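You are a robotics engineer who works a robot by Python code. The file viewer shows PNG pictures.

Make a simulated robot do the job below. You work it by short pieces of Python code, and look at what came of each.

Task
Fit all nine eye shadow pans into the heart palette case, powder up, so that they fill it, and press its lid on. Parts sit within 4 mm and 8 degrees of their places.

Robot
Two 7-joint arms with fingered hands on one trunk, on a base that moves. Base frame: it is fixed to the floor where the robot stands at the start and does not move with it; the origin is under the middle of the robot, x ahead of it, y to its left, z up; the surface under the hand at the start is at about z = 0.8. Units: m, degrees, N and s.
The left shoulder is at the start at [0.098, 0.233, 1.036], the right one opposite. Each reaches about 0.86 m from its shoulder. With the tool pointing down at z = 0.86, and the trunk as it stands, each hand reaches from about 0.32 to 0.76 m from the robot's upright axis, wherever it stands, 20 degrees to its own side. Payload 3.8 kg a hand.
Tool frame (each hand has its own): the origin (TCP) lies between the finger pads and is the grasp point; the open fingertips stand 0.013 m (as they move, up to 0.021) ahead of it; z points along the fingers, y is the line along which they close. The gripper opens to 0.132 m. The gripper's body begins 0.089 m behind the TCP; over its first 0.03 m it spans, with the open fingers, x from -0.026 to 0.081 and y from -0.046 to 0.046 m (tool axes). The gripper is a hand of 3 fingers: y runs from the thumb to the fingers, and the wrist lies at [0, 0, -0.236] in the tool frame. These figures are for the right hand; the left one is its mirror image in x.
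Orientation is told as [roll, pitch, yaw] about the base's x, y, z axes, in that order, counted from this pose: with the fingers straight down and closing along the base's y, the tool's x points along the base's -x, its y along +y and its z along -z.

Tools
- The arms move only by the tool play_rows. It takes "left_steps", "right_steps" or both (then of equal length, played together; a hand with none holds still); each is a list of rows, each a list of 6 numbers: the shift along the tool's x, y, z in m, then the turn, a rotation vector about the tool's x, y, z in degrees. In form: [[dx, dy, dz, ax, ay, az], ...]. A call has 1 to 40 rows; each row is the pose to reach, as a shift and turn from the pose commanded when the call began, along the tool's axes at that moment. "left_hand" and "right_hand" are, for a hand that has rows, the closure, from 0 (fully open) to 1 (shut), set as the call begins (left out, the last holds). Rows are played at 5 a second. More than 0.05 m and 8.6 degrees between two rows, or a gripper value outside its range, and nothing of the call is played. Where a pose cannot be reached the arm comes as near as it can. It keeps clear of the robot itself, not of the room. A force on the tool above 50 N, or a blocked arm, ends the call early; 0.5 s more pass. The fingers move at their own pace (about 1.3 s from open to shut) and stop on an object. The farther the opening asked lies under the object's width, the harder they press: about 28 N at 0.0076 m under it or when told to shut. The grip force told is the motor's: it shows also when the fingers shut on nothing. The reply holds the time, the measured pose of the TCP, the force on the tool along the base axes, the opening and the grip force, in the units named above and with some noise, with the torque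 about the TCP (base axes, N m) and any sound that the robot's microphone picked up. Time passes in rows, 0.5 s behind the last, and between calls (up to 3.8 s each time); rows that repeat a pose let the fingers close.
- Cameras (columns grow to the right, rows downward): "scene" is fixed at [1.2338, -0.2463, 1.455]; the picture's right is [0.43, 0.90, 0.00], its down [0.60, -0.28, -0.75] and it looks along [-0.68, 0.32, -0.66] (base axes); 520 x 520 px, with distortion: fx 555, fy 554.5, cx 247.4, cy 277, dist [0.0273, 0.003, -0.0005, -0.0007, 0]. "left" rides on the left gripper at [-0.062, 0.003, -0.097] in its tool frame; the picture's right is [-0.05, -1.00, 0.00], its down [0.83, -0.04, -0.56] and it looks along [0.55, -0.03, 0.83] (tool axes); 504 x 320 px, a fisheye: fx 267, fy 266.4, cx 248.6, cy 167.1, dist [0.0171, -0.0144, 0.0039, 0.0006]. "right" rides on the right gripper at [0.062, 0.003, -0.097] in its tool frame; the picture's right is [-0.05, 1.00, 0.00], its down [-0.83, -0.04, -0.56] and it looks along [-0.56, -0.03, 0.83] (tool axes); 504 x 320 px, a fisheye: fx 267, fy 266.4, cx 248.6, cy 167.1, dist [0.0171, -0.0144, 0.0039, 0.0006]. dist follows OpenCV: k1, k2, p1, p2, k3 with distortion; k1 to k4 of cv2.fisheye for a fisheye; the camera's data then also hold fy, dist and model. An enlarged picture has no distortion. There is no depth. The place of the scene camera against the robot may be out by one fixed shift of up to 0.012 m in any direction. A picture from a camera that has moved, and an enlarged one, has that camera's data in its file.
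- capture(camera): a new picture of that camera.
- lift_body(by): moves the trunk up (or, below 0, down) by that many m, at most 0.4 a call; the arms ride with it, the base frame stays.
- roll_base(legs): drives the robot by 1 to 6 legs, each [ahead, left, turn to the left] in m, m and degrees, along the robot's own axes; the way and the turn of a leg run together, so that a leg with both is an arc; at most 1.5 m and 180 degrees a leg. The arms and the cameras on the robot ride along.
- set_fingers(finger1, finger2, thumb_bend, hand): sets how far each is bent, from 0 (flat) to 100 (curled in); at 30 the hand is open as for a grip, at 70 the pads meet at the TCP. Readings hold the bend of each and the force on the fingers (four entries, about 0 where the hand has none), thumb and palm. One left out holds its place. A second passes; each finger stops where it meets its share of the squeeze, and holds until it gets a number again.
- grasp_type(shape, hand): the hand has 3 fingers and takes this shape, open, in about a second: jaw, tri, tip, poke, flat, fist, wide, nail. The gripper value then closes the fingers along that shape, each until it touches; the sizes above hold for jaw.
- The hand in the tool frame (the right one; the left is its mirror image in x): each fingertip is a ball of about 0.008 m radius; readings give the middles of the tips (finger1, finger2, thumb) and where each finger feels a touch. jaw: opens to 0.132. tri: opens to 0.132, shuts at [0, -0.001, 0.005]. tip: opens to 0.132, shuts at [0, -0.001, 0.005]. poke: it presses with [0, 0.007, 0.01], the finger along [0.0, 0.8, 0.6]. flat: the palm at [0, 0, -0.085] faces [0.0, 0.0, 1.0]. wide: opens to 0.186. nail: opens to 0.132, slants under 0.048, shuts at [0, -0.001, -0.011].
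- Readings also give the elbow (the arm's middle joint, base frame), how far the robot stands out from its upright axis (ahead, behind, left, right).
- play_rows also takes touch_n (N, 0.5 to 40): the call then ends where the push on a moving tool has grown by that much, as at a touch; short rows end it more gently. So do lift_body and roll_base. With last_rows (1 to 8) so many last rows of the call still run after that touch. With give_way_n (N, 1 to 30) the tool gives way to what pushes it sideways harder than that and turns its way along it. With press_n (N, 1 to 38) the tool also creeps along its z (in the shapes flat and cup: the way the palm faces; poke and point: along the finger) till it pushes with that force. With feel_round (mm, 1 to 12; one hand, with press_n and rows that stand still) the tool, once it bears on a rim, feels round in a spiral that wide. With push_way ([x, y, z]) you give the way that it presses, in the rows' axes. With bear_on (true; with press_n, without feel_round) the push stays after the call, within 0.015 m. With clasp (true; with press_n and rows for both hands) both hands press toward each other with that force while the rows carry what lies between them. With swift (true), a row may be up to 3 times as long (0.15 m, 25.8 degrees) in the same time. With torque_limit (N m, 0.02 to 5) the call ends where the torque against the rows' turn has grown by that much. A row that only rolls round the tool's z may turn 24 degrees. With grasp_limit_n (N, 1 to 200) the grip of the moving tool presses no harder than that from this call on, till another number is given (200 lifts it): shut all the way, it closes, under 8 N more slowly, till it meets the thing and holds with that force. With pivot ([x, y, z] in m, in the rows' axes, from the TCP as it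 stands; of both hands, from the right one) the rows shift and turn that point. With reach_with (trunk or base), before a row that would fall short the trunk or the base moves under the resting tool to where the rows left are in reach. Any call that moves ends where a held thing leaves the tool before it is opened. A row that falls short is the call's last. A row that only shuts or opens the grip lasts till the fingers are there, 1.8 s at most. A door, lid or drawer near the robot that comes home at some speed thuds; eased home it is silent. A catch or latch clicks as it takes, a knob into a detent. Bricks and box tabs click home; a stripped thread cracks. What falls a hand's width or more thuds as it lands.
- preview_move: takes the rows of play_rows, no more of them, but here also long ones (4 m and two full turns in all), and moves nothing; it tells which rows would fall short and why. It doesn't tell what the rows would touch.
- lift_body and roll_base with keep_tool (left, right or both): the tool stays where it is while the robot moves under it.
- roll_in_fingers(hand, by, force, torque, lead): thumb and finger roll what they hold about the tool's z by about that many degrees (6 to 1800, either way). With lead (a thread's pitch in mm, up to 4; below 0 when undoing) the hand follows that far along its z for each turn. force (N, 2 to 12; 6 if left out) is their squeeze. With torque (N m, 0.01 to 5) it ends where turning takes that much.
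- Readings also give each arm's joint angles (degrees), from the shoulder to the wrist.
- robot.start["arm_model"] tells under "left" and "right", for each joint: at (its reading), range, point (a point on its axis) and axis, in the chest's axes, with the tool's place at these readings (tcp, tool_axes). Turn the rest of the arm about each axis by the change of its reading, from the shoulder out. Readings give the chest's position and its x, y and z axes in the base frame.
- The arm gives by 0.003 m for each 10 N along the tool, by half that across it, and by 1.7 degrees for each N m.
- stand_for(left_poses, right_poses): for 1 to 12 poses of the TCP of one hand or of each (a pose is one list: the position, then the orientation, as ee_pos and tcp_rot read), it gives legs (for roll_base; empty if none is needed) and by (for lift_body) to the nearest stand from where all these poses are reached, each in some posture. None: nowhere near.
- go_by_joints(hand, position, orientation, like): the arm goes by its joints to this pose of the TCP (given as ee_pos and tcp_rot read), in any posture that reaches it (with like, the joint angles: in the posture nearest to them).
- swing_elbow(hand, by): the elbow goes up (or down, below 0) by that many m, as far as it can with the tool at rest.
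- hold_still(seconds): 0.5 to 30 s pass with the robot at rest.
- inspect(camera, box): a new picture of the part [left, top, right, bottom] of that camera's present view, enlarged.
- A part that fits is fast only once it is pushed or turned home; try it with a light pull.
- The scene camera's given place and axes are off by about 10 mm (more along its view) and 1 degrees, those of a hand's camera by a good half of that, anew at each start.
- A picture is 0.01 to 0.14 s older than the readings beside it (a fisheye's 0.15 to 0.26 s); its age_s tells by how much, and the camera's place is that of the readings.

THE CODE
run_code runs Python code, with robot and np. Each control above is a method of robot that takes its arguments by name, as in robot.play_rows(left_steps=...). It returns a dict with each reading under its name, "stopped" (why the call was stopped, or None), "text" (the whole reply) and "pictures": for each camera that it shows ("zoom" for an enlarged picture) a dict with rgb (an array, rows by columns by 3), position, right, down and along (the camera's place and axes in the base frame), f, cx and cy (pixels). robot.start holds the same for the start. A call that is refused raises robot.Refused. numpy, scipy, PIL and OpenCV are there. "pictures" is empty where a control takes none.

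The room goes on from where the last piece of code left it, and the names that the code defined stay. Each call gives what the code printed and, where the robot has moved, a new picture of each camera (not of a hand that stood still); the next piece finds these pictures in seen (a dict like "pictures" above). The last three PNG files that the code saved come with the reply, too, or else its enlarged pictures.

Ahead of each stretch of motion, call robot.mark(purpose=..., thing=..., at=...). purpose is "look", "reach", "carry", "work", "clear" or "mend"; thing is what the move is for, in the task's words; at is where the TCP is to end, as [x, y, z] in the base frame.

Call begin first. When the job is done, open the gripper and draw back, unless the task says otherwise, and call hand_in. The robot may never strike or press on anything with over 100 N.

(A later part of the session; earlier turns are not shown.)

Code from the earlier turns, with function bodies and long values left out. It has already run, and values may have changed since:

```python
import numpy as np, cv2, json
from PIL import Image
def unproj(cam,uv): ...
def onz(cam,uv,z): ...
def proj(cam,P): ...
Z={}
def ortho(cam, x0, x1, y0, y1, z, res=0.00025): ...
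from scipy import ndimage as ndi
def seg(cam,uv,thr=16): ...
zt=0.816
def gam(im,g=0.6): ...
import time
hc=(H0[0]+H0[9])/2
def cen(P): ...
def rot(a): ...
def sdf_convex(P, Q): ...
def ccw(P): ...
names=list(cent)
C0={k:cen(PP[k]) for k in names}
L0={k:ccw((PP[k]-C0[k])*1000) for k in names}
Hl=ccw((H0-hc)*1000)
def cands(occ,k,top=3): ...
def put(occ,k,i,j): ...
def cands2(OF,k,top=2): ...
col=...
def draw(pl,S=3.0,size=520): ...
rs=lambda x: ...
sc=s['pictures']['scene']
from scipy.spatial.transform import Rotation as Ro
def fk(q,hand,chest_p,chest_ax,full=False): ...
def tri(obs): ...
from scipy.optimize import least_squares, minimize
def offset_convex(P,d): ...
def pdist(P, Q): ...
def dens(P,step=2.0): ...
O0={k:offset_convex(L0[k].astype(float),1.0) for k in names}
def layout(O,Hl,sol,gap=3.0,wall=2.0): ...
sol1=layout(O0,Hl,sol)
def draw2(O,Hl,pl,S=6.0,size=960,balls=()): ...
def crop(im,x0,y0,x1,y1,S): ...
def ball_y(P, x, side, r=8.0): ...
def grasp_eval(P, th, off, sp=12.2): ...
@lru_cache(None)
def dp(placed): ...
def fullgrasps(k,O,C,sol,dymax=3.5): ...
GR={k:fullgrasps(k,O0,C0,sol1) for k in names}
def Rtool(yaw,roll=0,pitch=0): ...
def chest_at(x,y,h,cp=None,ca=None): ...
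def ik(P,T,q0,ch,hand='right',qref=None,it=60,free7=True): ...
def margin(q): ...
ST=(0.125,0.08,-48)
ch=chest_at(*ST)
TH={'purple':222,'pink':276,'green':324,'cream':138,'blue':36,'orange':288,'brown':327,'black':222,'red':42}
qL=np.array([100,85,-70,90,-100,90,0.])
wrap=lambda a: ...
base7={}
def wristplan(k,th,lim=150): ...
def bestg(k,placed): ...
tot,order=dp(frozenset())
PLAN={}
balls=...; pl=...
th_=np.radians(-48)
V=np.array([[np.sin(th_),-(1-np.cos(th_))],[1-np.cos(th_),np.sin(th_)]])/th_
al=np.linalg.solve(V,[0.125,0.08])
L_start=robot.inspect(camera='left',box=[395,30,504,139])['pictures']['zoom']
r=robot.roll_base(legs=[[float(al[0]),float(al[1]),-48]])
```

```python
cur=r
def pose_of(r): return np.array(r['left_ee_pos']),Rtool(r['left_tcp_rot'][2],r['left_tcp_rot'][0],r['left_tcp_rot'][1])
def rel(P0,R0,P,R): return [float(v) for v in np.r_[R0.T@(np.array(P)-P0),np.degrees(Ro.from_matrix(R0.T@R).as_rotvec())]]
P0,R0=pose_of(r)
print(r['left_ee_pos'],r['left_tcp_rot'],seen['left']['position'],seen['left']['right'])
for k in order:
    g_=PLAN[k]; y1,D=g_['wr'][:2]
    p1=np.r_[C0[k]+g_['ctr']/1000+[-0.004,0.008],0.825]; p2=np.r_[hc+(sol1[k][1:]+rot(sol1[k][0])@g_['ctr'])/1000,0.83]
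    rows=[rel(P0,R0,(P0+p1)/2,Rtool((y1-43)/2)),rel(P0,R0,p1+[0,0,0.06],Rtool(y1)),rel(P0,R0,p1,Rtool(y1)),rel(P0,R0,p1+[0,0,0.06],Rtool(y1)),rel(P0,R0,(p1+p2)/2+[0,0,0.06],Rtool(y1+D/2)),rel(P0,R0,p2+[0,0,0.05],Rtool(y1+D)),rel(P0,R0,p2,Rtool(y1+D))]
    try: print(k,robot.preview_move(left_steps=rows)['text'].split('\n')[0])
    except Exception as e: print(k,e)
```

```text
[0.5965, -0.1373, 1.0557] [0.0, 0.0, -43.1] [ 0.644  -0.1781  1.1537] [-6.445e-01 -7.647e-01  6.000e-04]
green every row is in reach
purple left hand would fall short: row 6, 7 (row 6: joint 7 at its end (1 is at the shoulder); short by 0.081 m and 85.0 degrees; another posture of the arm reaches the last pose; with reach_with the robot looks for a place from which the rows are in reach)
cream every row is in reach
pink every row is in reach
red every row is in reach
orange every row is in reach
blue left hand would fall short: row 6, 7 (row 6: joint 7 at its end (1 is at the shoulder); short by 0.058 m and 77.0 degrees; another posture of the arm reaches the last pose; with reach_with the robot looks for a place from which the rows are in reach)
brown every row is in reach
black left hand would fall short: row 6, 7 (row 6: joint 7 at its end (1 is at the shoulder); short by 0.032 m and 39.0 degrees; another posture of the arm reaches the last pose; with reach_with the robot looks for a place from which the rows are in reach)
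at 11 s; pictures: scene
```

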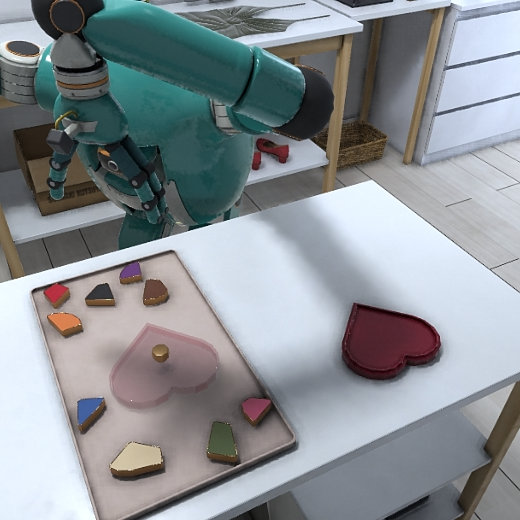

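```python
def relz(P0,y0,P,y): return [float(v) for v in np.r_[Rtool(y0).T@(np.array(P)-P0),0,0,-(y-y0)]]
for k in order:
    g_=PLAN[k]; y1,D=g_['wr'][:2]
    p1=np.r_[C0[k]+g_['ctr']/1000+[-0.004,0.008],0.825]; p2=np.r_[hc+(sol1[k][1:]+rot(sol1[k][0])@g_['ctr'])/1000,0.83]
    Wp=[((P0+p1)/2,(y1-43)/2),(p1+[0,0,0.06],y1),(p1,y1),(p1+[0,0,0.06],y1),((p1+p2)/2+[0,0,0.06],y1+D/2),(p2+[0,0,0.05],y1+D),(p2,y1+D)]
    try: print(k,robot.preview_move(left_steps=[relz(P0,-43.1,p,y) for p,y in Wp])['text'].split('\n')[0])
    except Exception as e: print(k,e)
def zoom_at(camera,P,half=42,base=None):
    base=base or robot.capture(camera=camera)['pictures'][camera]
    u,v=proj(base,P)[0]; Hh,Ww=base['rgb'].shape[:2]
    hx=half; hy=half
    u=np.clip(u,hx,Ww-hx); v=np.clip(v,hy,Hh-hy)
    return robot.inspect(camera=camera,box=[int(round(u-hx)),int(round(v-hy)),int(round(u+hx)),int(round(v+hy))])['pictures']['zoom']
V1={}
cap=robot.capture(camera='left')['pictures']['left']
for k in ('red','black','purple','brown','orange'):
    V1[k]=zoom_at('left',np.r_[C0[k],0.815],42,cap); print(V1[k]['f'],V1[k]['cx'],V1[k]['cy'],V1[k]['position'],V1[k]['along'],V1[k]['rgb'].shape)
V1['case']=zoom_at('left',np.r_[hc,0.815],50,cap)
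ims=[V1[k]['rgb'] for k in V1]
Image.fromarray(np.vstack([np.hstack(ims[:3]),np.hstack(ims[3:])])).save('m.png')
```

```text
green every row is in reach
purple every row is in reach
cream every row is in reach
pink every row is in reach
red every row is in reach
orange every row is in reach
blue every row is in reach
brown every row is in reach
black every row is in reach
1128.1 -329.3 664.5 [ 0.644  -0.1781  1.1537] [-0.4245  0.357  -0.8321] (504, 504, 3)
1364.0 -112.2 663.9 [ 0.644  -0.1781  1.1537] [-0.4245  0.357  -0.8321] (504, 504, 3)
1514.5 -2.4 427.7 [ 0.644  -0.1781  1.1537] [-0.4245  0.357  -0.8321] (504, 504, 3)
1512.3 237.2 561.5 [ 0.644  -0.1781  1.1537] [-0.4245  0.357  -0.8321] (504, 504, 3)
1065.9 -180.4 850.2 [ 0.644  -0.1781  1.1537] [-0.4245  0.357  -0.8321] (504, 504, 3)
at 11 s; pictures: scene, m.png
```

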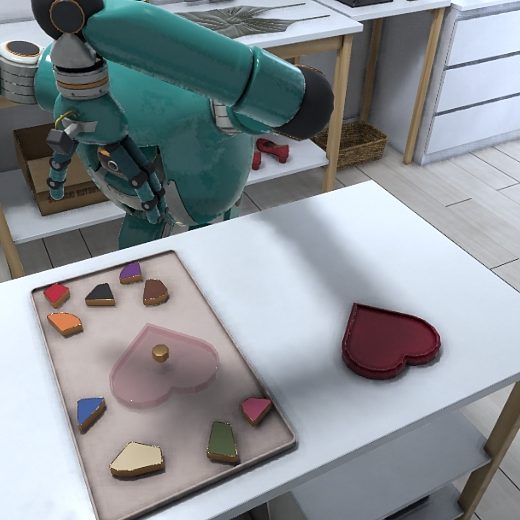

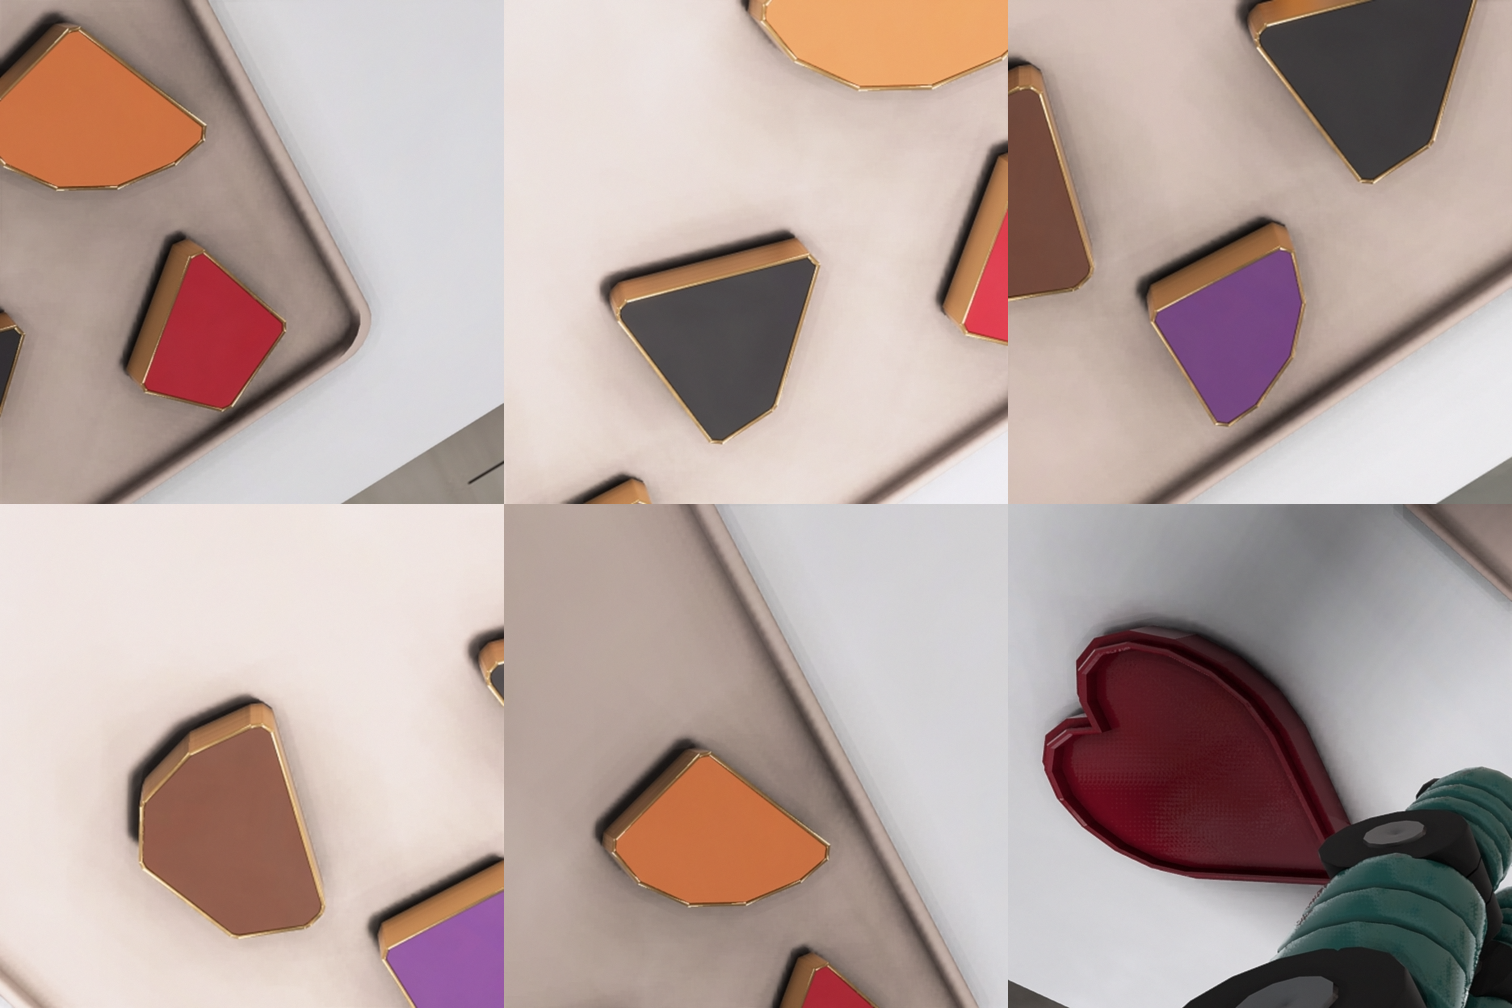

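```python
MAIN={'red':[-143,-60,15,131],'black':[-91,-48,64,179],'purple':[-88,-67,-46,-23,80,170],'brown':[-171,-120,-23,76,98,137],
'orange':[-173,-151,-128,-107,-86,18,95],'blue':[-109,-11,122,137],'cream':[-128,-55,41,64,79,166],'green':[-127,-34,55,166],'pink':[-121,-74,-7,14,117]}
# lines: (edge direction deg, offset mm, is_main) in piece frame
LN={}
for k in names:
    A_=MAIN[k]; L=[]
    for i,a_ in enumerate(A_):
        L.append([a_,0,1]); tn=(A_[(i+1)%len(A_)]-a_)%360
        if tn>30: L.append([a_+tn/2,0,0])
    L=np.array(L,float); n=np.c_[np.sin(np.radians(L[:,0])),-np.cos(np.radians(L[:,0]))]
    L[:,1]=(L0[k]@n.T).max(0)-np.where(L[:,2]>0,0.0,0.15); LN[k]=L
def nrm(L): return np.c_[np.sin(np.radians(L[:,0])),-np.cos(np.radians(L[:,0]))]
def poly(L,d=0.0):
    n=nrm(L); c=L[:,1]+d
    return np.array([np.linalg.solve(np.array([n[i-1],n[i]]),[c[i-1],c[i]]) for i in range(len(L))])  # vertex i = start of edge i
def camR(cam):
    R=np.array([cam['right'],cam['down'],cam['along']],float).T
    U,_,Vt=np.linalg.svd(R); return U@Vt
CAL={'scene':np.zeros(6),'left':np.zeros(6)}   # mm, deg in the camera frame
def fixcam(cam,x):
    R=camR(cam); c=dict(cam); c['position']=np.array(cam['position'])+R@x[:3]/1000
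    R=R@Ro.from_rotvec(np.radians(x[3:6])).as_matrix(); c['right'],c['down'],c['along']=R.T
    return c
def labim(cam):
    if 'lab' not in cam: cam['lab']=cv2.cvtColor(cv2.GaussianBlur(cam['rgb'].astype(np.float32),(0,0),0.5)/255,cv2.COLOR_RGB2Lab)
    return cam['lab']
def samp(im,uv):
    return cv2.remap(im,uv[...,0].astype(np.float32),uv[...,1].astype(np.float32),cv2.INTER_LINEAR)
def seg_seed(cam,uv,k):
    return seg(cam,uv,{'cream':7,'black':8,'brown':9,'orange':11}.get(k,12))
def powder_pts(cam,uv,k):
    m=seg_seed(cam,uv,k); lab=labim(cam)
    cn=max(cv2.findContours(m.astype(np.uint8),cv2.RETR_EXTERNAL,cv2.CHAIN_APPROX_NONE)[0],key=len)[:,0,:].astype(float)
    sm=ndi.gaussian_filter1d(cn,3,axis=0,mode='wrap'); tg=np.roll(sm,-1,0)-np.roll(sm,1,0); tg/=np.linalg.norm(tg,axis=1)[:,None]+1e-9
    n=np.c_[tg[:,1],-tg[:,0]]
    if ((sm-sm.mean(0))*n).sum()<0: n=-n
    st=max(1,len(cn)//220); cn=cn[::st]; n=n[::st]
    ts=np.arange(-6,4.01,0.25); S=samp(lab,cn[:,None]+ts[None,:,None]*n[:,None])
    ref=S[:,:8].mean(1); d=np.linalg.norm((S-ref[:,None])*[0.8,1,1],axis=-1)
    out=[]; Hh,Ww=m.shape
    for i in range(len(cn)):
        if not(8<cn[i,0]<Ww-8 and 8<cn[i,1]<Hh-8): continue
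        j0=np.argmax(d[i]>5)
        if d[i,j0]<=5 or j0<8: continue
        pk=d[i,j0:j0+9].max(); j=np.argmax(d[i]>pk/2)
        if j==0: continue
        tt=ts[j-1]+0.25*(pk/2-d[i,j-1])/(d[i,j]-d[i,j-1]); out.append(cn[i]+tt*n[i])
    return np.array(out)
OBS=[]  # dict(view id, kind, cam, piece, uv)
for k in names: OBS.append(dict(v='scene',kind='scene',cam=Z[k],k=k,uv=powder_pts(Z[k],proj(Z[k],np.r_[C0[k],zt])[0],k)))
for k,uv in dict(red=(215,335),black=(215,330),purple=(220,330),brown=(225,330),orange=(210,335)).items():
    OBS.append(dict(v='L1',kind='left',cam=V1[k],k=k,uv=powder_pts(V1[k],uv,k)))
for k,uv in dict(red=(285,378),black=(222,322),purple=(97,370),brown=(118,265),orange=(378,262)).items():
    OBS.append(dict(v='L0',kind='left',cam=L_start,k=k,uv=powder_pts(L_start,uv,k)))
for o in OBS: print(o['v'],o['k'],len(o['uv']),onz(o['cam'],o['uv'],0.816).mean(0).round(4))
```

```text
scene red 305 [ 0.4705 -0.242   0.816 ]
scene black 397 [ 0.5076 -0.175   0.816 ]
scene purple 326 [ 0.4726 -0.1122  0.816 ]
scene brown 398 [ 0.5358 -0.092   0.816 ]
scene orange 410 [ 0.5446 -0.2426  0.816 ]
scene blue 227 [ 0.7278 -0.2485  0.816 ]
scene cream 236 [ 0.8299 -0.2089  0.816 ]
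scene green 312 [ 0.8532 -0.1023  0.816 ]
scene pink 398 [ 0.8244 -0.0393  0.816 ]
L1 red 377 [ 0.4573 -0.2328  0.816 ]
L1 black 259 [ 0.4935 -0.1641  0.816 ]
L1 purple 420 [ 0.4561 -0.0979  0.816 ]
L1 brown 271 [ 0.5226 -0.0761  0.816 ]
L1 orange 220 [ 0.5333 -0.2345  0.816 ]
L0 red 182 [ 0.4628 -0.2418  0.816 ]
L0 black 197 [ 0.496  -0.1704  0.816 ]
L0 purple 167 [ 0.4602 -0.1054  0.816 ]
L0 brown 232 [ 0.5283 -0.0838  0.816 ]
L0 orange 223 [ 0.5405 -0.2423  0.816 ]
at 11 s; pictures: none, as the robot has not moved
```

```python
from scipy.sparse import lil_matrix
def rays_cam(cam,uv):
    R=np.array([cam['right'],cam['down'],cam['along']],float).T
    return unproj(cam,uv)@np.linalg.inv(R).T
ZP=0.816; REC=0.3
VP={}   # per view pose tweak
def campose(cam,x,xv=None):
    R=camR(cam); p=np.array(cam['position'])+R@x[:3]/1000; R=R@Ro.from_rotvec(np.radians(x[3:6])).as_matrix()
    if xv is not None: p=p+xv[:3]/1000; R=Ro.from_rotvec(np.radians(xv[3:])).as_matrix()@R
    return p,R
def edge_res(p,R,rays,zp,rec,c,L,ang=0.0,idx=None):
    d=rays@R.T; t=(zp-p[2])/d[:,2]; Q=(p[:2]+d[:,:2]*t[:,None]-c)*1000
    n=nrm(L)@rot(ang).T; D=Q@n.T-L[:,1]
    j=D.argmax(1) if idx is None else idx
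    r=D[np.arange(len(j)),j]
    sl=(n[j]*(d[:,:2]/d[:,2:3])).sum(1)   # >0: edge faces the camera
    return r+rec*np.maximum(sl,0),j
CT={k:C0[k].copy() for k in names}
def BA(OBS,iters=3,fitshape=True,zprior=(0.816,10),verbose=True):
    global ZP,REC
    views=sorted({o['v'] for o in OBS if o['kind']=='left'})
    ks=[k for k in names if any(o['k']==k for o in OBS)]
    for o in OBS:
        if 'rays' not in o: o['rays']=rays_cam(o['cam'],o['uv'])
    for v in views: VP.setdefault(v,np.zeros(6))
    for it in range(iters):
        x0=[CAL['scene'],CAL['left'],[ZP*1000,REC]]+[VP[v] for v in views]+[CT[k]*1000 for k in ks]
        sh=fitshape and it>0
        if sh: x0+=[LN[k][:,:2].ravel() for k in ks]
        sizes=np.cumsum([0]+[len(a) for a in x0]); x0=np.concatenate(x0); nv=len(views)
        def un(x):
            p=[x[sizes[i]:sizes[i+1]] for i in range(len(sizes)-1)]
            Ls={k:(np.c_[p[3+nv+len(ks)+i].reshape(-1,2),LN[k][:,2]] if sh else LN[k]) for i,k in enumerate(ks)}
            return dict(scene=p[0],left=p[1]),p[2][0]/1000,p[2][1],dict(zip(views,p[3:3+nv])),{k:p[3+nv+i]/1000 for i,k in enumerate(ks)},Ls
        def res(x,split=False):
            cal,zp,rec,vp,ct,Ls=un(x); r=[]
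            for o in OBS:
                p,R=campose(o['cam'],cal[o['kind']],vp.get(o['v']))
                r.append(edge_res(p,R,o['rays'],zp,rec,ct[o['k']],Ls[o['k']])[0])
            if split: return r
            r=np.concatenate(r)/0.3
            r=np.sign(r)*np.sqrt(2*(np.sqrt(1+(r/0.5)**2)-1))*0.5
            pr=[cal['scene']/[10,10,12,1,1,1],cal['left']/[5,5,5,.6,.6,.6],[(zp-zprior[0])*1000/zprior[1],(rec-0.3)/0.3]]+[vp[v]/[.15,.15,.15,.03,.03,.03] for v in views]
            if sh:
                for k in ks:
                    L=Ls[k]; pr.append((ct[k]-CT[k])*1000/0.05)
                    pr.append([wrap(L[i,0]-(L[i-1,0]+((L[(i+1)%len(L),0]-L[i-1,0])%360)/2))/6 for i in range(len(L)) if L[i,2]==0])
            return np.concatenate([r]+[np.ravel(a) for a in pr])
        so=least_squares(res,x0,max_nfev=12 if sh else 25,x_scale='jac')
        cal,ZP,REC,vp,ct,Ls=un(so.x); CAL.update(cal); VP.update(vp); CT.update(ct); LN.update(Ls)
    if verbose:
        sd=np.sqrt(np.diag(np.linalg.pinv(so.jac.T@so.jac)))
        print('scene',CAL['scene'].round(2),'\nleft',CAL['left'].round(2),'sd',sd[6:12].round(2),'\nzp %.4f (%.2f) rec %.2f'%(ZP,sd[12],REC))
        print({v:VP[v].round(2).tolist() for v in views})
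        print([(o['v'],o['k'],round(float(np.median(np.abs(r_))),3)) for o,r_ in zip(OBS,res(so.x,True))])
t=time.time(); BA(OBS,2); print(time.time()-t)
print({k:CT[k].round(4) for k in names})
```

```text
scene [ -2.07 -14.32  14.27   0.62   0.3   -0.  ] 
left [ 5.41  6.73  9.2  -0.02 -0.01  0.29] sd [2.86 3.45 3.99 0.04 0.18 0.26] 
zp 0.8294 (4.59) rec 0.27
{'L0': [0.0, -0.02, 0.13, -0.02, 0.04, -0.01], 'L1': [0.0, 0.02, -0.14, -0.01, -0.04, 0.01]}
[('scene', 'red', 0.059), ('scene', 'black', 0.057), ('scene', 'purple', 0.028), ('scene', 'brown', 0.075), ('scene', 'orange', 0.039), ('scene', 'blue', 0.016), ('scene', 'cream', 0.021), ('scene', 'green', 0.019), ('scene', 'pink', 0.013), ('L1', 'red', 0.025), ('L1', 'black', 0.054), ('L1', 'purple', 0.047), ('L1', 'brown', 0.079), ('L1', 'orange', 0.032), ('L0', 'red', 0.086), ('L0', 'black', 0.132), ('L0', 'purple', 0.229), ('L0', 'brown', 0.19), ('L0', 'orange', 0.09)]
20.762627124786377
{'red': array([ 0.4551, -0.2288]), 'black': array([ 0.4896, -0.1613]), 'purple': array([ 0.455 , -0.0988]), 'brown': array([ 0.5188, -0.0778]), 'orange': array([ 0.529 , -0.2296]), 'blue': array([ 0.7111, -0.236 ]), 'cream': array([ 0.8119, -0.1973]), 'green': array([ 0.8354, -0.0911]), 'pink': array([ 0.8082, -0.0294])}
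at 11 s; pictures: none, as the robot has not moved
```

```python
def ball_outline(p,R,cam,c,rad=0.008):
    v=c-p; D=np.linalg.norm(v); v/=D; a=np.cross(v,[0.3,0.5,0.8]); a/=np.linalg.norm(a); b=np.cross(v,a)
    al=np.arcsin(rad/D); ph=np.linspace(0,2*np.pi,90)
    d=np.cos(al)*v+np.sin(al)*(np.cos(ph)[:,None]*a+np.sin(ph)[:,None]*b)
    q=d@R; return np.c_[cam['f']*q[:,0]/q[:,2]+cam['cx'],cam['f']*q[:,1]/q[:,2]+cam['cy']]
P0,R0=pose_of(cur); tips=np.array(cur['left_fingertips'])@R0.T+P0
FT1=[zoom_at('left',tips[0],42,cap),zoom_at('left',tips[2],42,cap)]
ims=[]
for c_ in FT1:
    im=gam(c_['rgb'],0.7).copy()
    for x,cl in ((np.zeros(6),(255,0,0)),(CAL['left'],(255,255,0))):
        p,R=campose(c_,x)
        for tpp in tips:
            o_=ball_outline(p,R,c_,tpp)
            if np.abs(o_).max()<3000: cv2.polylines(im,[np.round(o_*16).astype(np.int32)],True,cl,1,cv2.LINE_AA,4)
    ims.append(im)
Image.fromarray(np.hstack(ims)).save('m.png')
```

```text
at 11 s; pictures: m.png
```

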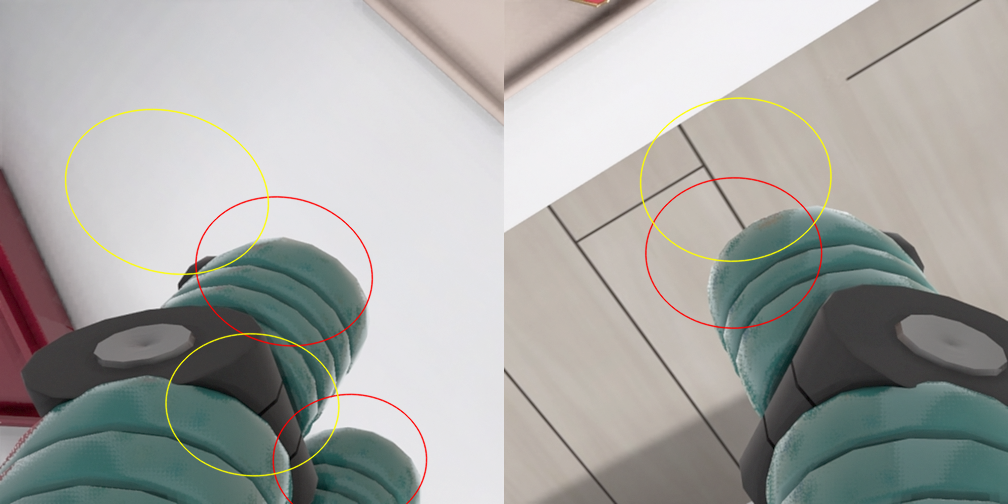

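```python
def teal_contour(cam):
    lab=labim(cam); m=(lab[...,1]<-5)|(lab[...,0]<42)
    m=ndi.binary_fill_holes(ndi.binary_opening(m,iterations=2))
    cs=cv2.findContours(m.astype(np.uint8),cv2.RETR_EXTERNAL,cv2.CHAIN_APPROX_NONE)[0]
    return np.vstack([c_[:,0,:] for c_ in cs if len(c_)>100]).astype(float)
c1=teal_contour(FT1[0]); c2=teal_contour(FT1[1])
sel=lambda c_,x0,y0,x1,y1:c_[(c_[:,0]>x0)&(c_[:,0]<x1)&(c_[:,1]>y0)&(c_[:,1]<y1)]
TIPOBS=[dict(cam=FT1[0],c=tips[0],uv=sel(c1,235,230,380,335)[::3]),dict(cam=FT1[0],c=tips[1],uv=sel(c1,335,422,430,495)[::3]),dict(cam=FT1[1],c=tips[2],uv=sel(c2,195,200,350,315)[::3])]
def tip_res(x,rad):
    r=[]
    for o in TIPOBS:
        p,R=campose(o['cam'],x); d=rays_cam(o['cam'],o['uv'])@R.T; d/=np.linalg.norm(d,axis=1)[:,None]
        r.append(np.linalg.norm(np.cross(o['c']-p,d),axis=1)*1000-rad)
    return np.concatenate(r)
so=least_squares(lambda x:np.r_[tip_res(x[:6],x[6])/1.0,x[:6]/[5,5,5,.3,.3,.3],(x[6]-8)/0.3],np.r_[np.zeros(6),8])
print(so.x.round(2),np.std(tip_res(so.x[:6],so.x[6])))
ims=[]
for c_ in FT1:
    im=gam(c_['rgb'],0.7).copy(); p,R=campose(c_,so.x[:6])
    for tpp in tips:
        o_=ball_outline(p,R,c_,tpp,so.x[6]/1000)
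        if np.abs(o_).max()<3000: cv2.polylines(im,[np.round(o_*16).astype(np.int32)],True,(255,255,0),1,cv2.LINE_AA,4)
    for o in TIPOBS:
        if o['cam'] is c_:
            for u,v in o['uv'].astype(int): im[v,u]=(255,0,0)
    ims.append(im)
Image.fromarray(np.hstack(ims)).save('m.png')
```

```text
[-2.02 -4.9   6.18 -0.24 -0.46  0.55  7.74] 0.42025636036594594
at 11 s; pictures: m.png
```

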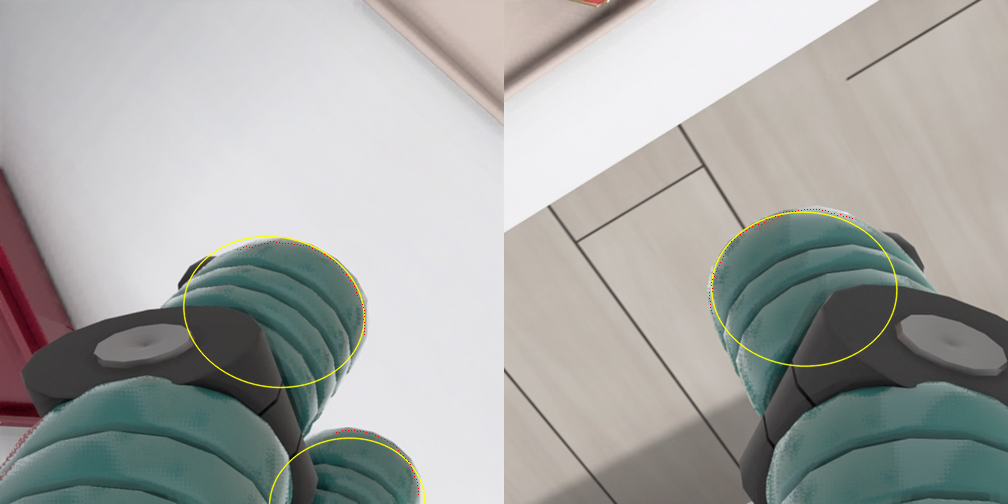

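```python
CMD=dict(P=np.array(cur['left_ee_pos']),yaw=-43.1)
def smooth_path(way,vmax=0.04,wmax=8.3,blend=True):
    # way: list of (P,yaw); returns eased rows along a corner-rounded path
    Wp=np.array([np.r_[p,y] for p,y in way],float)
    scale=np.array([1/vmax]*3+[1/wmax])
    def seglen(a,b):
        d=(b-a)*scale; return np.maximum(np.linalg.norm(d[...,:3],axis=-1),np.abs(d[...,3]))
    pts=Wp
    if blend and len(Wp)>2:
        pts=[Wp[0]]
        for i in range(1,len(Wp)-1):
            l0=seglen(Wp[i-1],Wp[i]); l1=seglen(Wp[i],Wp[i+1]); m=min(l0,l1)*0.45
            a=Wp[i]+(Wp[i-1]-Wp[i])*m/l0; b=Wp[i]+(Wp[i+1]-Wp[i])*m/l1
            pts+=[(1-u)**2*a+2*u*(1-u)*Wp[i]+u*u*b for u in np.linspace(0,1,9)]
        pts=np.array(pts+[Wp[-1]])
    sl=np.r_[0,np.cumsum(seglen(pts[:-1],pts[1:]))]; T=sl[-1]
    n=2
    while True:
        v=np.minimum(1,np.minimum(np.arange(1,n+1)/3.5,np.arange(n,0,-1)/3.5))
        if v.sum()>=T: break
        n+=1
    ss=np.cumsum(v)/v.sum()*T
    return [np.array([np.interp(x,sl,pts[:,j]) for j in range(4)]) for x in ss]
def brief(r):
    print('t',r['t'],'pos',r['left_ee_pos'],'rot',r['left_tcp_rot'],'F',r['left_ft_force'],'open',r['left_opening'],'grip',r['left_gripper_force'],'ff',r['left_finger forces'],'\n  tips',r['left_fingertips'],'q',r['left_joint angles'],'chest',r['chest position'],'base',r['robot x, y, heading'],'stop:',r['stopped'])
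    extra=[l for l in r['text'].split('\n') if not any(l.startswith(p_) for p_ in ('t:','left_','right_','trunk travel','robot x','stands out','chest','at '))]
    if extra: print('  ',extra)
def play(pts,opening=None,**kw):
    global cur
    rows=[relz(CMD['P'],CMD['yaw'],p[:3],p[3]) for p in pts]
    if opening is not None: kw['left_hand']=float(np.clip(1-opening/0.132,0,1))
    cur=robot.play_rows(left_steps=rows,**kw)
    if cur['stopped']:
        CMD['P']=np.array(cur['left_ee_pos']); CMD['yaw']=pts[-1][3]+wrap(cur['left_tcp_rot'][2]-pts[-1][3])
    else:
        CMD['P']=np.array(pts[-1][:3]); CMD['yaw']=float(pts[-1][3])
    brief(cur); return cur
def go(way,opening=None,vmax=0.04,**kw):
    return play(smooth_path([(CMD['P'],CMD['yaw'])]+way,vmax),opening,**kw)
g_=PLAN['green']; pg=np.array([0.843,-0.091])+g_['ctr']/1000
print(pg)
robot.mark(purpose='reach',thing='green eye shadow pan',at=[float(pg[0]),float(pg[1]),0.82])
go([(np.r_[pg,0.93],50),(np.r_[pg,0.885],54)],opening=0.060)
```

```text
[ 0.83898643 -0.09364628]
t 14.7 pos [0.8374, -0.094, 0.8846] rot [0.1, 0.2, 54.2] F [-0.2, 0.1, 0.0] open 0.0599 grip 0.1 ff [0.0, 0.0, 0.1, 0.0, 0.1, 0.0] 
  tips [[-0.0118, 0.0388, 0.0055], [0.0128, 0.0387, 0.0045], [-0.0003, -0.0389, 0.0045]] q [124.7, 68.5, -89.4, 55.9, -75.3, 92.0, 21.6] chest [0.1463, 0.044, 1.0251] base [0.1076, 0.0813, -43.1] stop: None
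   ["left joints allow a turn about the tool's z of: [190.0, -150.0]", 'stops so far: 1']
at 15 s; pictures: scene, left
```

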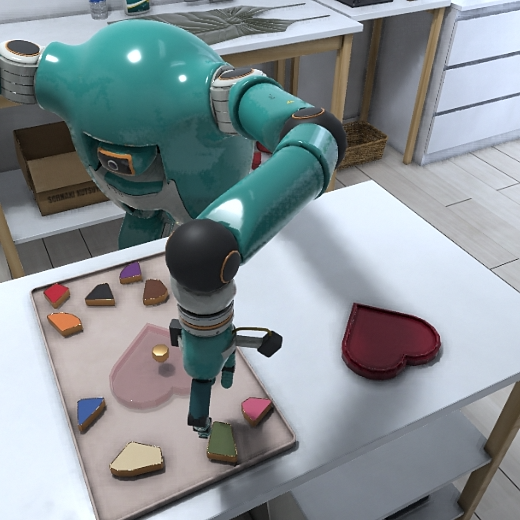

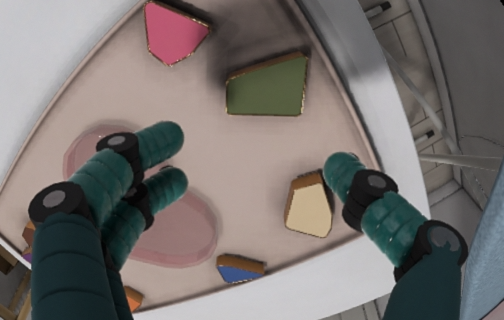

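```python
cap=robot.capture(camera='left')['pictures']['left']
def zbox(u,v,h,camera='left'):
    Ww,Hh=(504,320) if camera!='scene' else (520,520)
    u=np.clip(u,h,Ww-h); v=np.clip(v,h,Hh-h)
    return robot.inspect(camera=camera,box=[int(round(u-h)),int(round(v-h)),int(round(u+h)),int(round(v+h))])['pictures']['zoom']
V2={}
for k,(u,v,h) in dict(green=(268,88,52),pink=(175,35,45),cream=(308,207,42),blue=(240,270,42)).items():
    V2[k]=zbox(u,v,h)
    Pw=onz(cap,[(u,v)],0.816)[0]
    OBS.append(dict(v='L2',kind='left',cam=V2[k],k=k,uv=powder_pts(V2[k],proj(V2[k],Pw)[0],k)))
P0,R0=pose_of(cur); tips2=np.array(cur['left_fingertips'])@R0.T+P0
FT2=[zbox(165,160,48),zbox(345,175,42)]
ST2=zbox(215,405,43,'scene')
t=time.time(); BA(OBS,2); print(time.time()-t)
ims=[V2[k]['rgb'] for k in ('green','pink','cream')]
for c_,kind in ((FT2[0],'left'),(FT2[1],'left'),(ST2,'scene')):
    im=gam(c_['rgb'],0.7).copy()
    for x,cl in ((CAL[kind],(255,255,0)),):
        p,R=campose(c_,x)
        for tpp in tips2:
            o_=ball_outline(p,R,c_,tpp)
            if np.abs(o_).max()<3000: cv2.polylines(im,[np.round(o_*16).astype(np.int32)],True,cl,1,cv2.LINE_AA,4)
    ims.append(im[:504,:504])
Image.fromarray(np.vstack([np.hstack(ims[:3]),np.hstack(ims[3:])])).save('m.png')
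```

```text
scene [ 10.01  -3.39 -12.48   0.58   0.11  -0.11] 
left [-1.34 -1.47  2.26  0.06 -0.01  0.13] sd [0.19 2.29 3.44 0.03 0.03 0.04] 
zp 0.8207 (4.13) rec 0.25
{'L0': [-0.09, 0.16, 0.03, -0.03, 0.09, 0.0], 'L1': [0.02, -0.11, -0.55, -0.06, -0.07, 0.04], 'L2': [0.08, -0.05, 0.52, 0.02, 0.02, -0.04]}
[('scene', 'red', 0.055), ('scene', 'black', 0.059), ('scene', 'purple', 0.028), ('scene', 'brown', 0.079), ('scene', 'orange', 0.031), ('scene', 'blue', 0.021), ('scene', 'cream', 0.023), ('scene', 'green', 0.036), ('scene', 'pink', 0.036), ('L1', 'red', 0.022), ('L1', 'black', 0.055), ('L1', 'purple', 0.049), ('L1', 'brown', 0.089), ('L1', 'orange', 0.053), ('L0', 'red', 0.094), ('L0', 'black', 0.114), ('L0', 'purple', 0.199), ('L0', 'brown', 0.206), ('L0', 'orange', 0.11), ('L2', 'green', 0.031), ('L2', 'pink', 0.044), ('L2', 'cream', 0.018), ('L2', 'blue', 0.021)]
19.290974378585815
at 15 s; pictures: m.png
```

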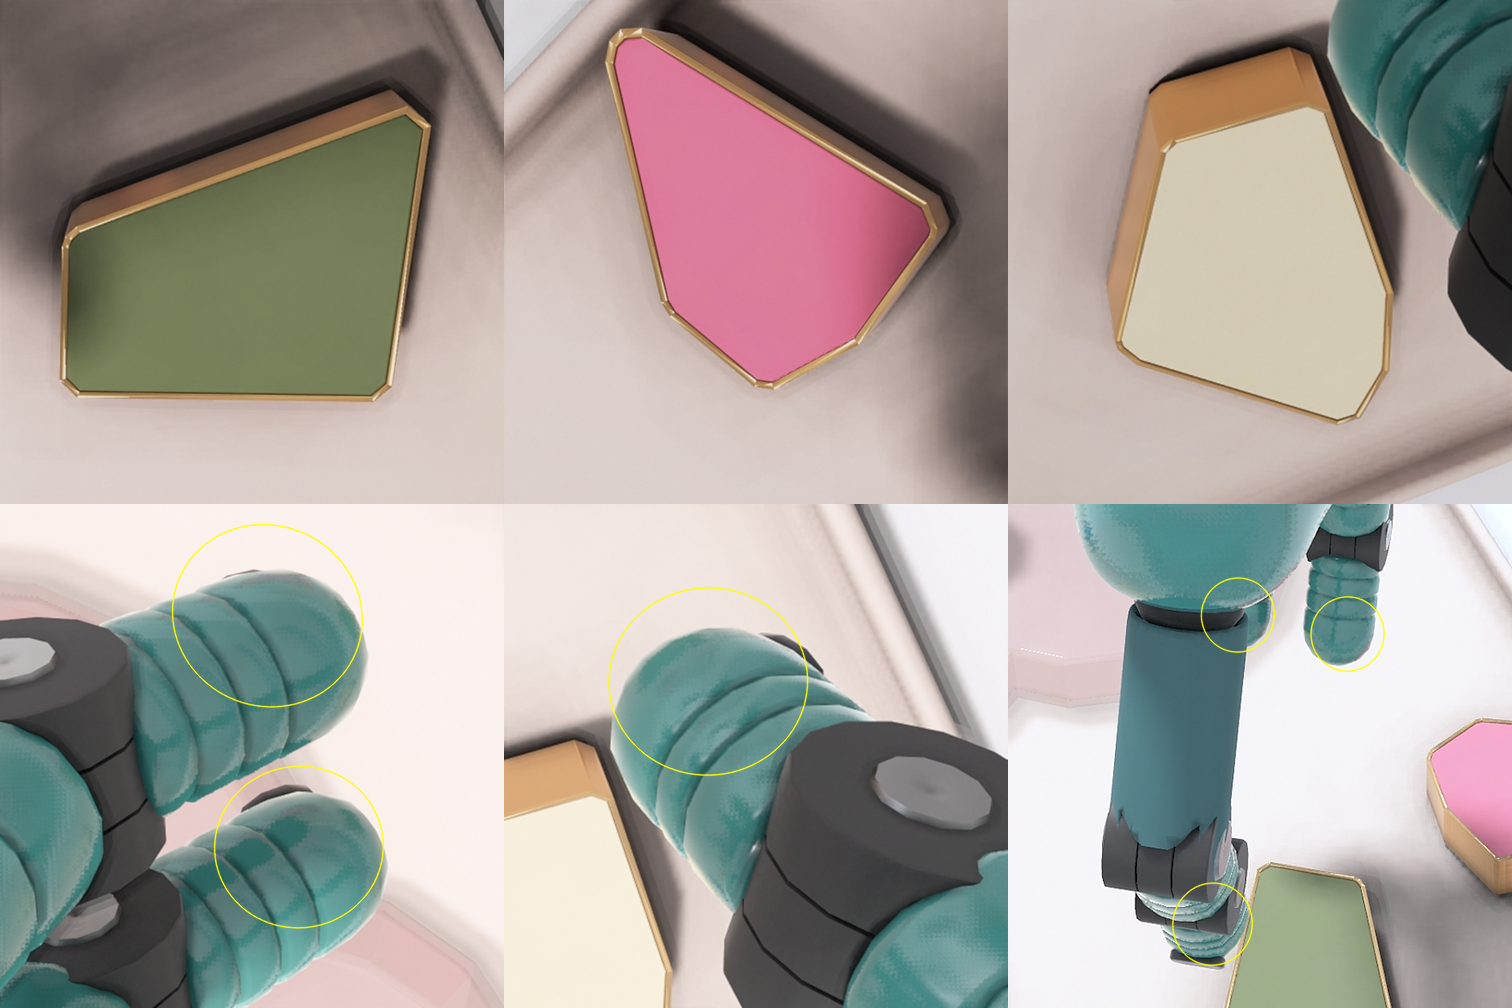

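```python
c1=teal_contour(FT2[0]); c2=teal_contour(FT2[1])
TIPOBS+=[dict(cam=FT2[0],c=tips2[0],uv=sel(c1,280,60,380,215)[::3]),dict(cam=FT2[0],c=tips2[1],uv=sel(c1,320,290,400,420)[::3]),dict(cam=FT2[1],c=tips2[2],uv=sel(c2,100,115,215,250)[::3])]
zc=camR(cap).T@R0[:,2]; print('tool z in cam',zc)
for sub in (slice(0,3),slice(3,6),slice(0,6)):
    full=TIPOBS; TIPOBS=full[sub]
    so=least_squares(lambda x:tip_res(CAL['left']+np.r_[zc*x[0],0,0,0],x[1]),[5,8])
    print(so.x.round(2),np.std(so.fun).round(2)); TIPOBS=full
def cam_fixed(o):
    p,R=campose(o['cam'],CAL[o['kind']],VP.get(o['v'])); c=dict(o['cam']); c['position']=p; c['right'],c['down'],c['along']=R.T; return c
def overlay(c,polys,S=2):
    im=cv2.resize(c['rgb'],None,fx=S,fy=S,interpolation=cv2.INTER_CUBIC)
    for P,cl in polys:
        uv=(proj(c,P)+0.5)*S-0.5
        if np.abs(uv).max()<20000: cv2.polylines(im,[np.round(uv*16).astype(np.int32)],True,cl,1,cv2.LINE_AA,4)
    return im
def p3(k,d,z): 
    P=poly(LN[k],d)/1000+CT[k]; return np.c_[P,np.full(len(P),z)]
ims=[]
for v,k in (('L2','green'),('L2','cream'),('scene','green'),('scene','pink')):
    o=[o for o in OBS if o['v']==v and o['k']==k][0]; c_=cam_fixed(o)
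    im=overlay(c_,[(p3(k,1.0,ZP),(0,255,255)),(p3(k,1.0,ZP-0.0125),(255,0,0))],2)
    ims.append(im[140:900,100:900])
Image.fromarray(np.vstack([np.hstack(ims[:2]),np.hstack(ims[2:])])).save('m.png')
```

```text
tool z in cam [ 0.00117363 -0.55456285  0.83214101]
[6.35 8.64] 1.1
[7.92 9.39] 0.68
[7.54 9.27] 0.91
at 15 s; pictures: m.png
```

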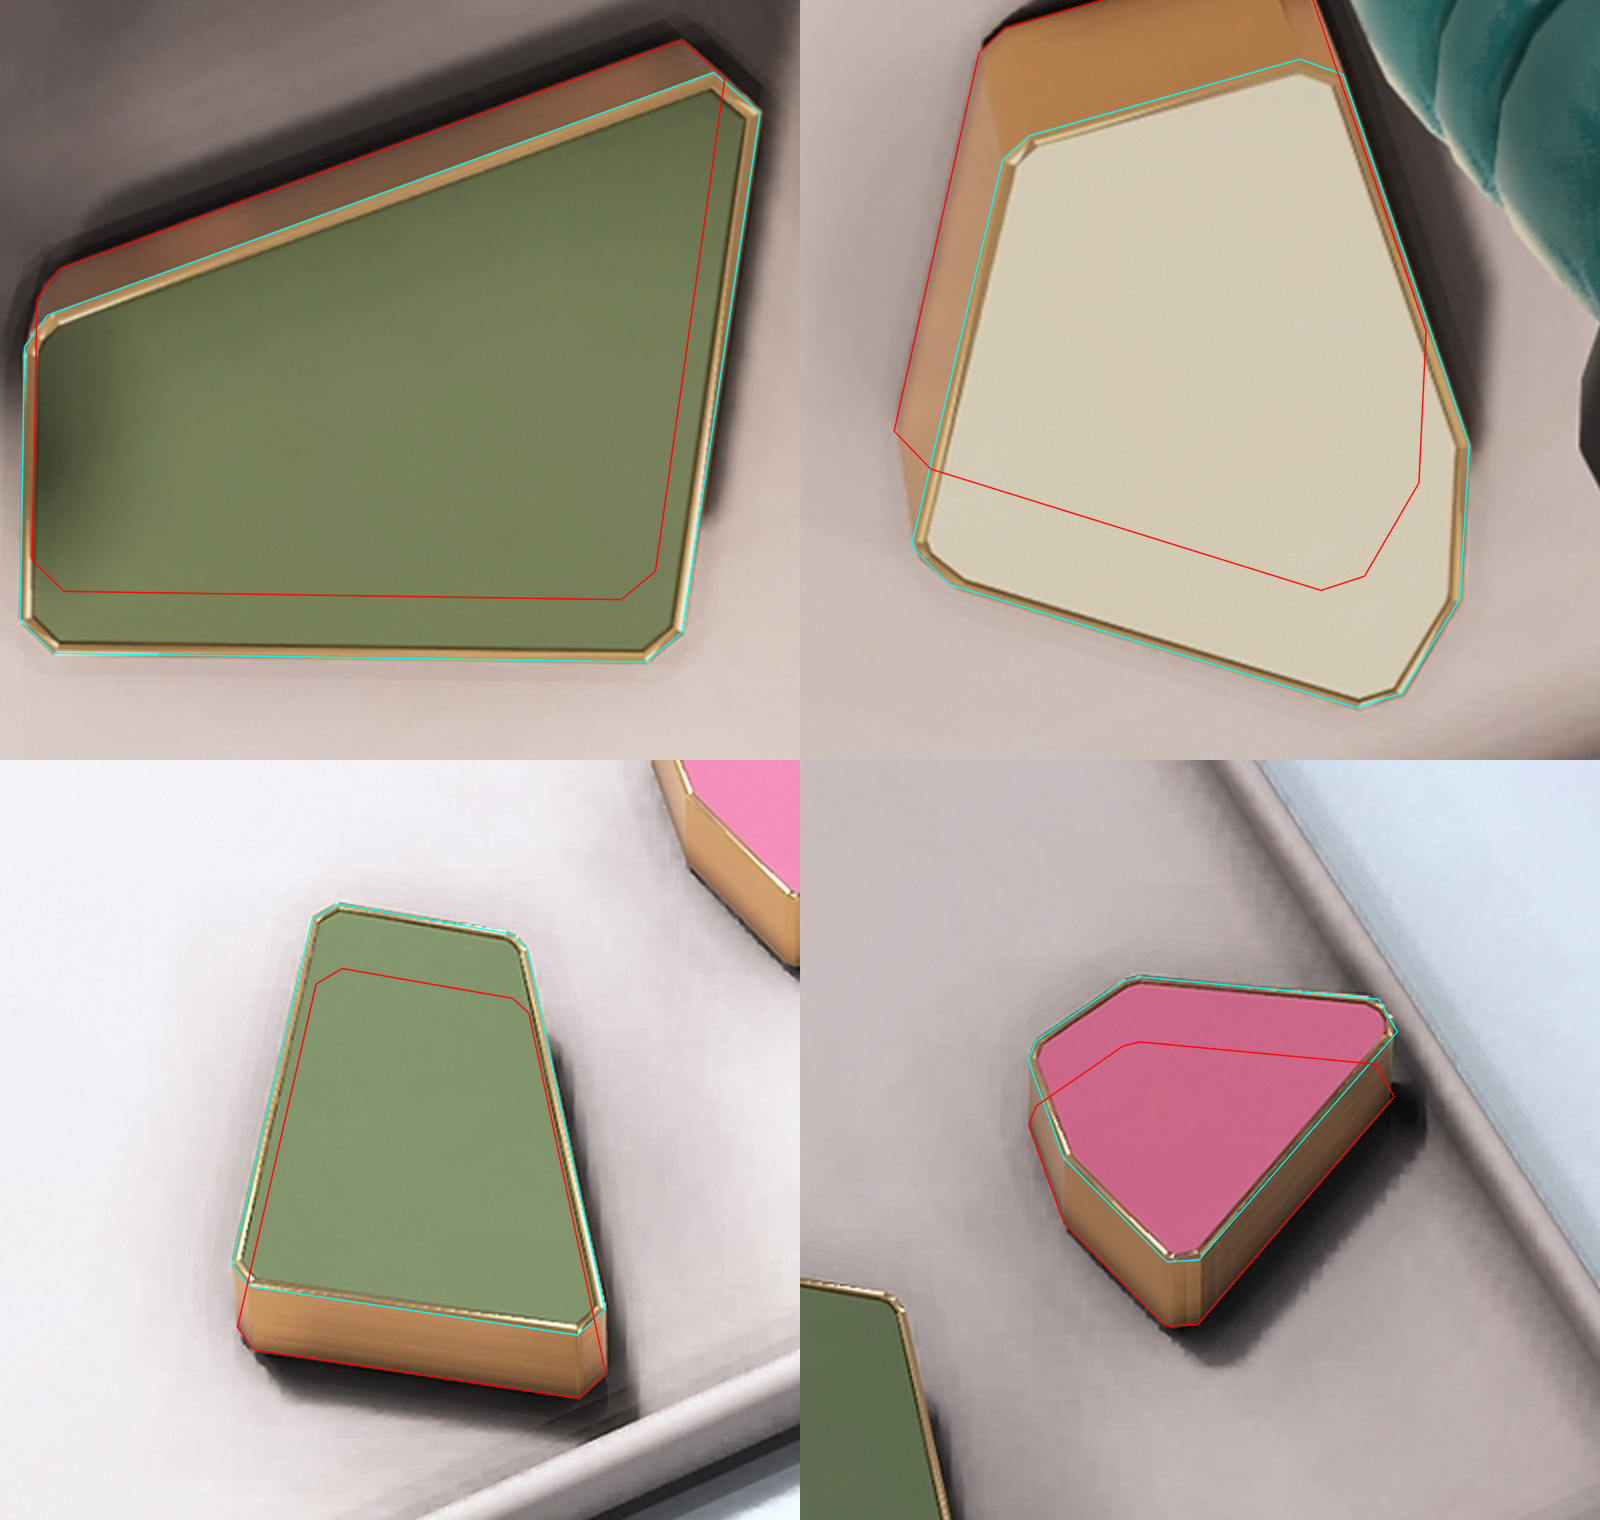

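```python
def shift_z(dz):
    # move the whole calibrated world down by dz mm (camera further along the tool's z)
    global ZP
    CAL['left'][:3]+=zc*dz; CAL['scene'][:3]+=camR(sc).T@np.array([0,0,-dz]); ZP-=dz/1000
shift_z(6.0); print(ZP)
def outer(k): return poly(LN[k],1.0)
def grasp2(P,th,off):
    yv=np.array([np.cos(np.radians(th)),np.sin(np.radians(th))]); xv=np.array([yv[1],-yv[0]])
    Q=np.c_[P@xv-off,P@yv]
    cs=[ball_y(Q,11.8,1),ball_y(Q,-12.8,1),ball_y(Q,0.3,-1)]
    if any(c_ is None for c_ in cs): return None
    ang=np.array([np.degrees(np.arctan2(c_[2][0],abs(c_[2][1]))) for c_ in cs])
    yf=(cs[0][0][1]+cs[1][0][1])/2; yt=cs[2][0][1]
    return dict(th=th,off=off,dy=cs[0][0][1]-cs[1][0][1],ang=ang.round(),w=yf-yt-16,ctr=xv*off+yv*(yf+yt)/2,yv=yv,balls=np.array([xv*(c_[0][0]+off)+yv*c_[0][1] for c_ in cs]))
def showg(k,ths,offs):
    P=outer(k)
    for th in ths:
        print(th,' | '.join((lambda g_:'%.1f: dy %.1f w %.1f %s'%(off,g_['dy'],g_['w'],g_['ang'].astype(int)) if g_ else '-')(grasp2(P,th,off)) for off in offs))
showg('green',(141,143,145,147),(-6,-5,-4,-3,-2))
print(CT['green'])
```

```text
0.8146753157165331
141 -6.0: dy 0.3 w 48.3 [ 23 -11   4] | -5.0: dy -0.3 w 48.1 [31 -4  4] | -4.0: dy -1.0 w 47.7 [32 -2  4] | -3.0: dy -1.7 w 47.3 [32 -2  4] | -2.0: dy -2.4 w 47.0 [37 -2  4]
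143 -6.0: dy 0.2 w 48.4 [ 16 -18   2] | -5.0: dy -0.4 w 48.3 [ 23 -11   2] | -4.0: dy -1.1 w 48.0 [32 -3  2] | -3.0: dy -1.8 w 47.7 [34  0  2] | -2.0: dy -2.5 w 47.3 [34  0  2]
145 -6.0: dy 0.0 w 48.3 [  9 -25   0] | -5.0: dy -0.6 w 48.3 [ 17 -17   0] | -4.0: dy -1.2 w 48.3 [ 24 -10   0] | -3.0: dy -1.9 w 48.0 [32 -3  0] | -2.0: dy -2.6 w 47.7 [36  2  0]
147 -6.0: dy -0.1 w 48.0 [  4 -32  -2] | -5.0: dy -0.7 w 48.3 [ 10 -24  -2] | -4.0: dy -1.3 w 48.4 [ 18 -17  -2] | -3.0: dy -2.0 w 48.3 [25 -9 -2] | -2.0: dy -2.6 w 48.1 [33 -2 -2]
[ 0.85189323 -0.08847756]
at 15 s; pictures: none, as the robot has not moved
```

```python
CMD['tilt']=np.zeros(2)
def rows_for(pts,tilt_to=None):
    t0=CMD['tilt']; t1=t0 if tilt_to is None else np.array(tilt_to,float)
    # tilt: small world-frame rotation (about x, y) applied on top of the upright tool
    RR=lambda y,t:Ro.from_rotvec(np.radians([t[0],t[1],0])).as_matrix()@Rtool(y)
    R0=RR(CMD['yaw'],t0); rows=[]
    for i,p in enumerate(pts):
        t=t0+(t1-t0)*min(1,(i+1)/max(1,0.6*len(pts)))
        rv=np.degrees(Ro.from_matrix(R0.T@RR(p[3],t)).as_rotvec()); want=-(p[3]-CMD['yaw'])
        if abs(rv[2]-want)>90: rv=rv-360*rv/np.linalg.norm(rv)
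        rows.append([float(v) for v in np.r_[R0.T@(p[:3]-CMD['P']),rv]])
    return rows,t1
def meas_tilt(r):
    _,R=pose_of(r); z=-R[:,2]
    return np.degrees([-z[1],z[0]])
LOG=[]
def play(pts,opening=None,tilt_to=None,**kw):
    global cur
    pts=[np.array(p,float) for p in pts]
    rows,t1=rows_for(pts,tilt_to)
    if opening is not None: kw['left_hand']=float(np.clip(1-opening/0.132,0,1))
    cur=robot.play_rows(left_steps=rows,**kw); LOG.append(cur['text'])
    if cur['stopped']:
        CMD['P']=np.array(cur['left_ee_pos']); CMD['yaw']=pts[-1][3]+wrap(cur['left_tcp_rot'][2]-pts[-1][3]); CMD['tilt']=meas_tilt(cur)
    else:
        CMD['P']=np.array(pts[-1][:3]); CMD['yaw']=float(pts[-1][3]); CMD['tilt']=t1
    brief(cur); return cur
def track_err():
    return np.r_[np.array(cur['left_ee_pos'])-CMD['P'],wrap(cur['left_tcp_rot'][2]-CMD['yaw'])]
G=grasp2(outer('green'),143,-5.5); print(G)
e=track_err(); print(e)
tg=np.r_[CT['green']+G['ctr']/1000,0.82,53]-e*[1,1,0,1]
path=smooth_path([(CMD['P'],CMD['yaw']),(np.r_[tg[:2],0.85],tg[3]),(np.r_[tg[:2],0.8215],tg[3])],vmax=0.015)
path+=[np.r_[tg[:2],z,tg[3]] for z in np.arange(0.8205,0.8095,-0.001)]
robot.mark(purpose='reach',thing='green eye shadow pan',at=[float(tg[0]),float(tg[1]),0.818])
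play(path,touch_n=2.0);
```

```text
{'th': 143, 'off': -5.5, 'dy': np.float64(-0.13888270553589876), 'ang': array([ 20., -14.,   2.]), 'w': np.float64(48.32697925643755), 'ctr': array([-4.12268246, -3.78008205]), 'yv': array([-0.79863551,  0.60181502]), 'balls': array([[-22.6527118 ,  24.95849737],
       [-37.56827803,   5.39564552],
       [ 21.74476699, -22.89696266]])}
[-0.00158643 -0.00035372 -0.0004      0.2       ]
t 19.0 pos [0.849, -0.0921, 0.8188] rot [0.3, 0.0, 53.0] F [-0.6, -0.1, -0.3] open 0.0601 grip 0.0 ff [0.2, 0.0, 0.0, 0.0, 0.0, 0.0] 
  tips [[-0.0118, 0.0388, 0.0055], [0.0128, 0.0387, 0.0045], [-0.0003, -0.0389, 0.0045]] q [117.7, 66.8, -89.3, 54.4, -75.8, 85.4, 18.8] chest [0.1462, 0.044, 1.0251] base [0.1076, 0.0813, -43.1] stop: stopped in row 13 (left hand): the force on the tool changed by as much as was asked; the commanded pose now lies on the row's line, as far along as the tool got
   ["left joints allow a turn about the tool's z of: [190.0, -150.0]", 'stops so far: 1', "stopped in row 13 (left hand): the force on the tool changed by as much as was asked; the commanded pose now lies on the row's line, as far along as the tool got"]
at 19 s; pictures: scene, left
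```

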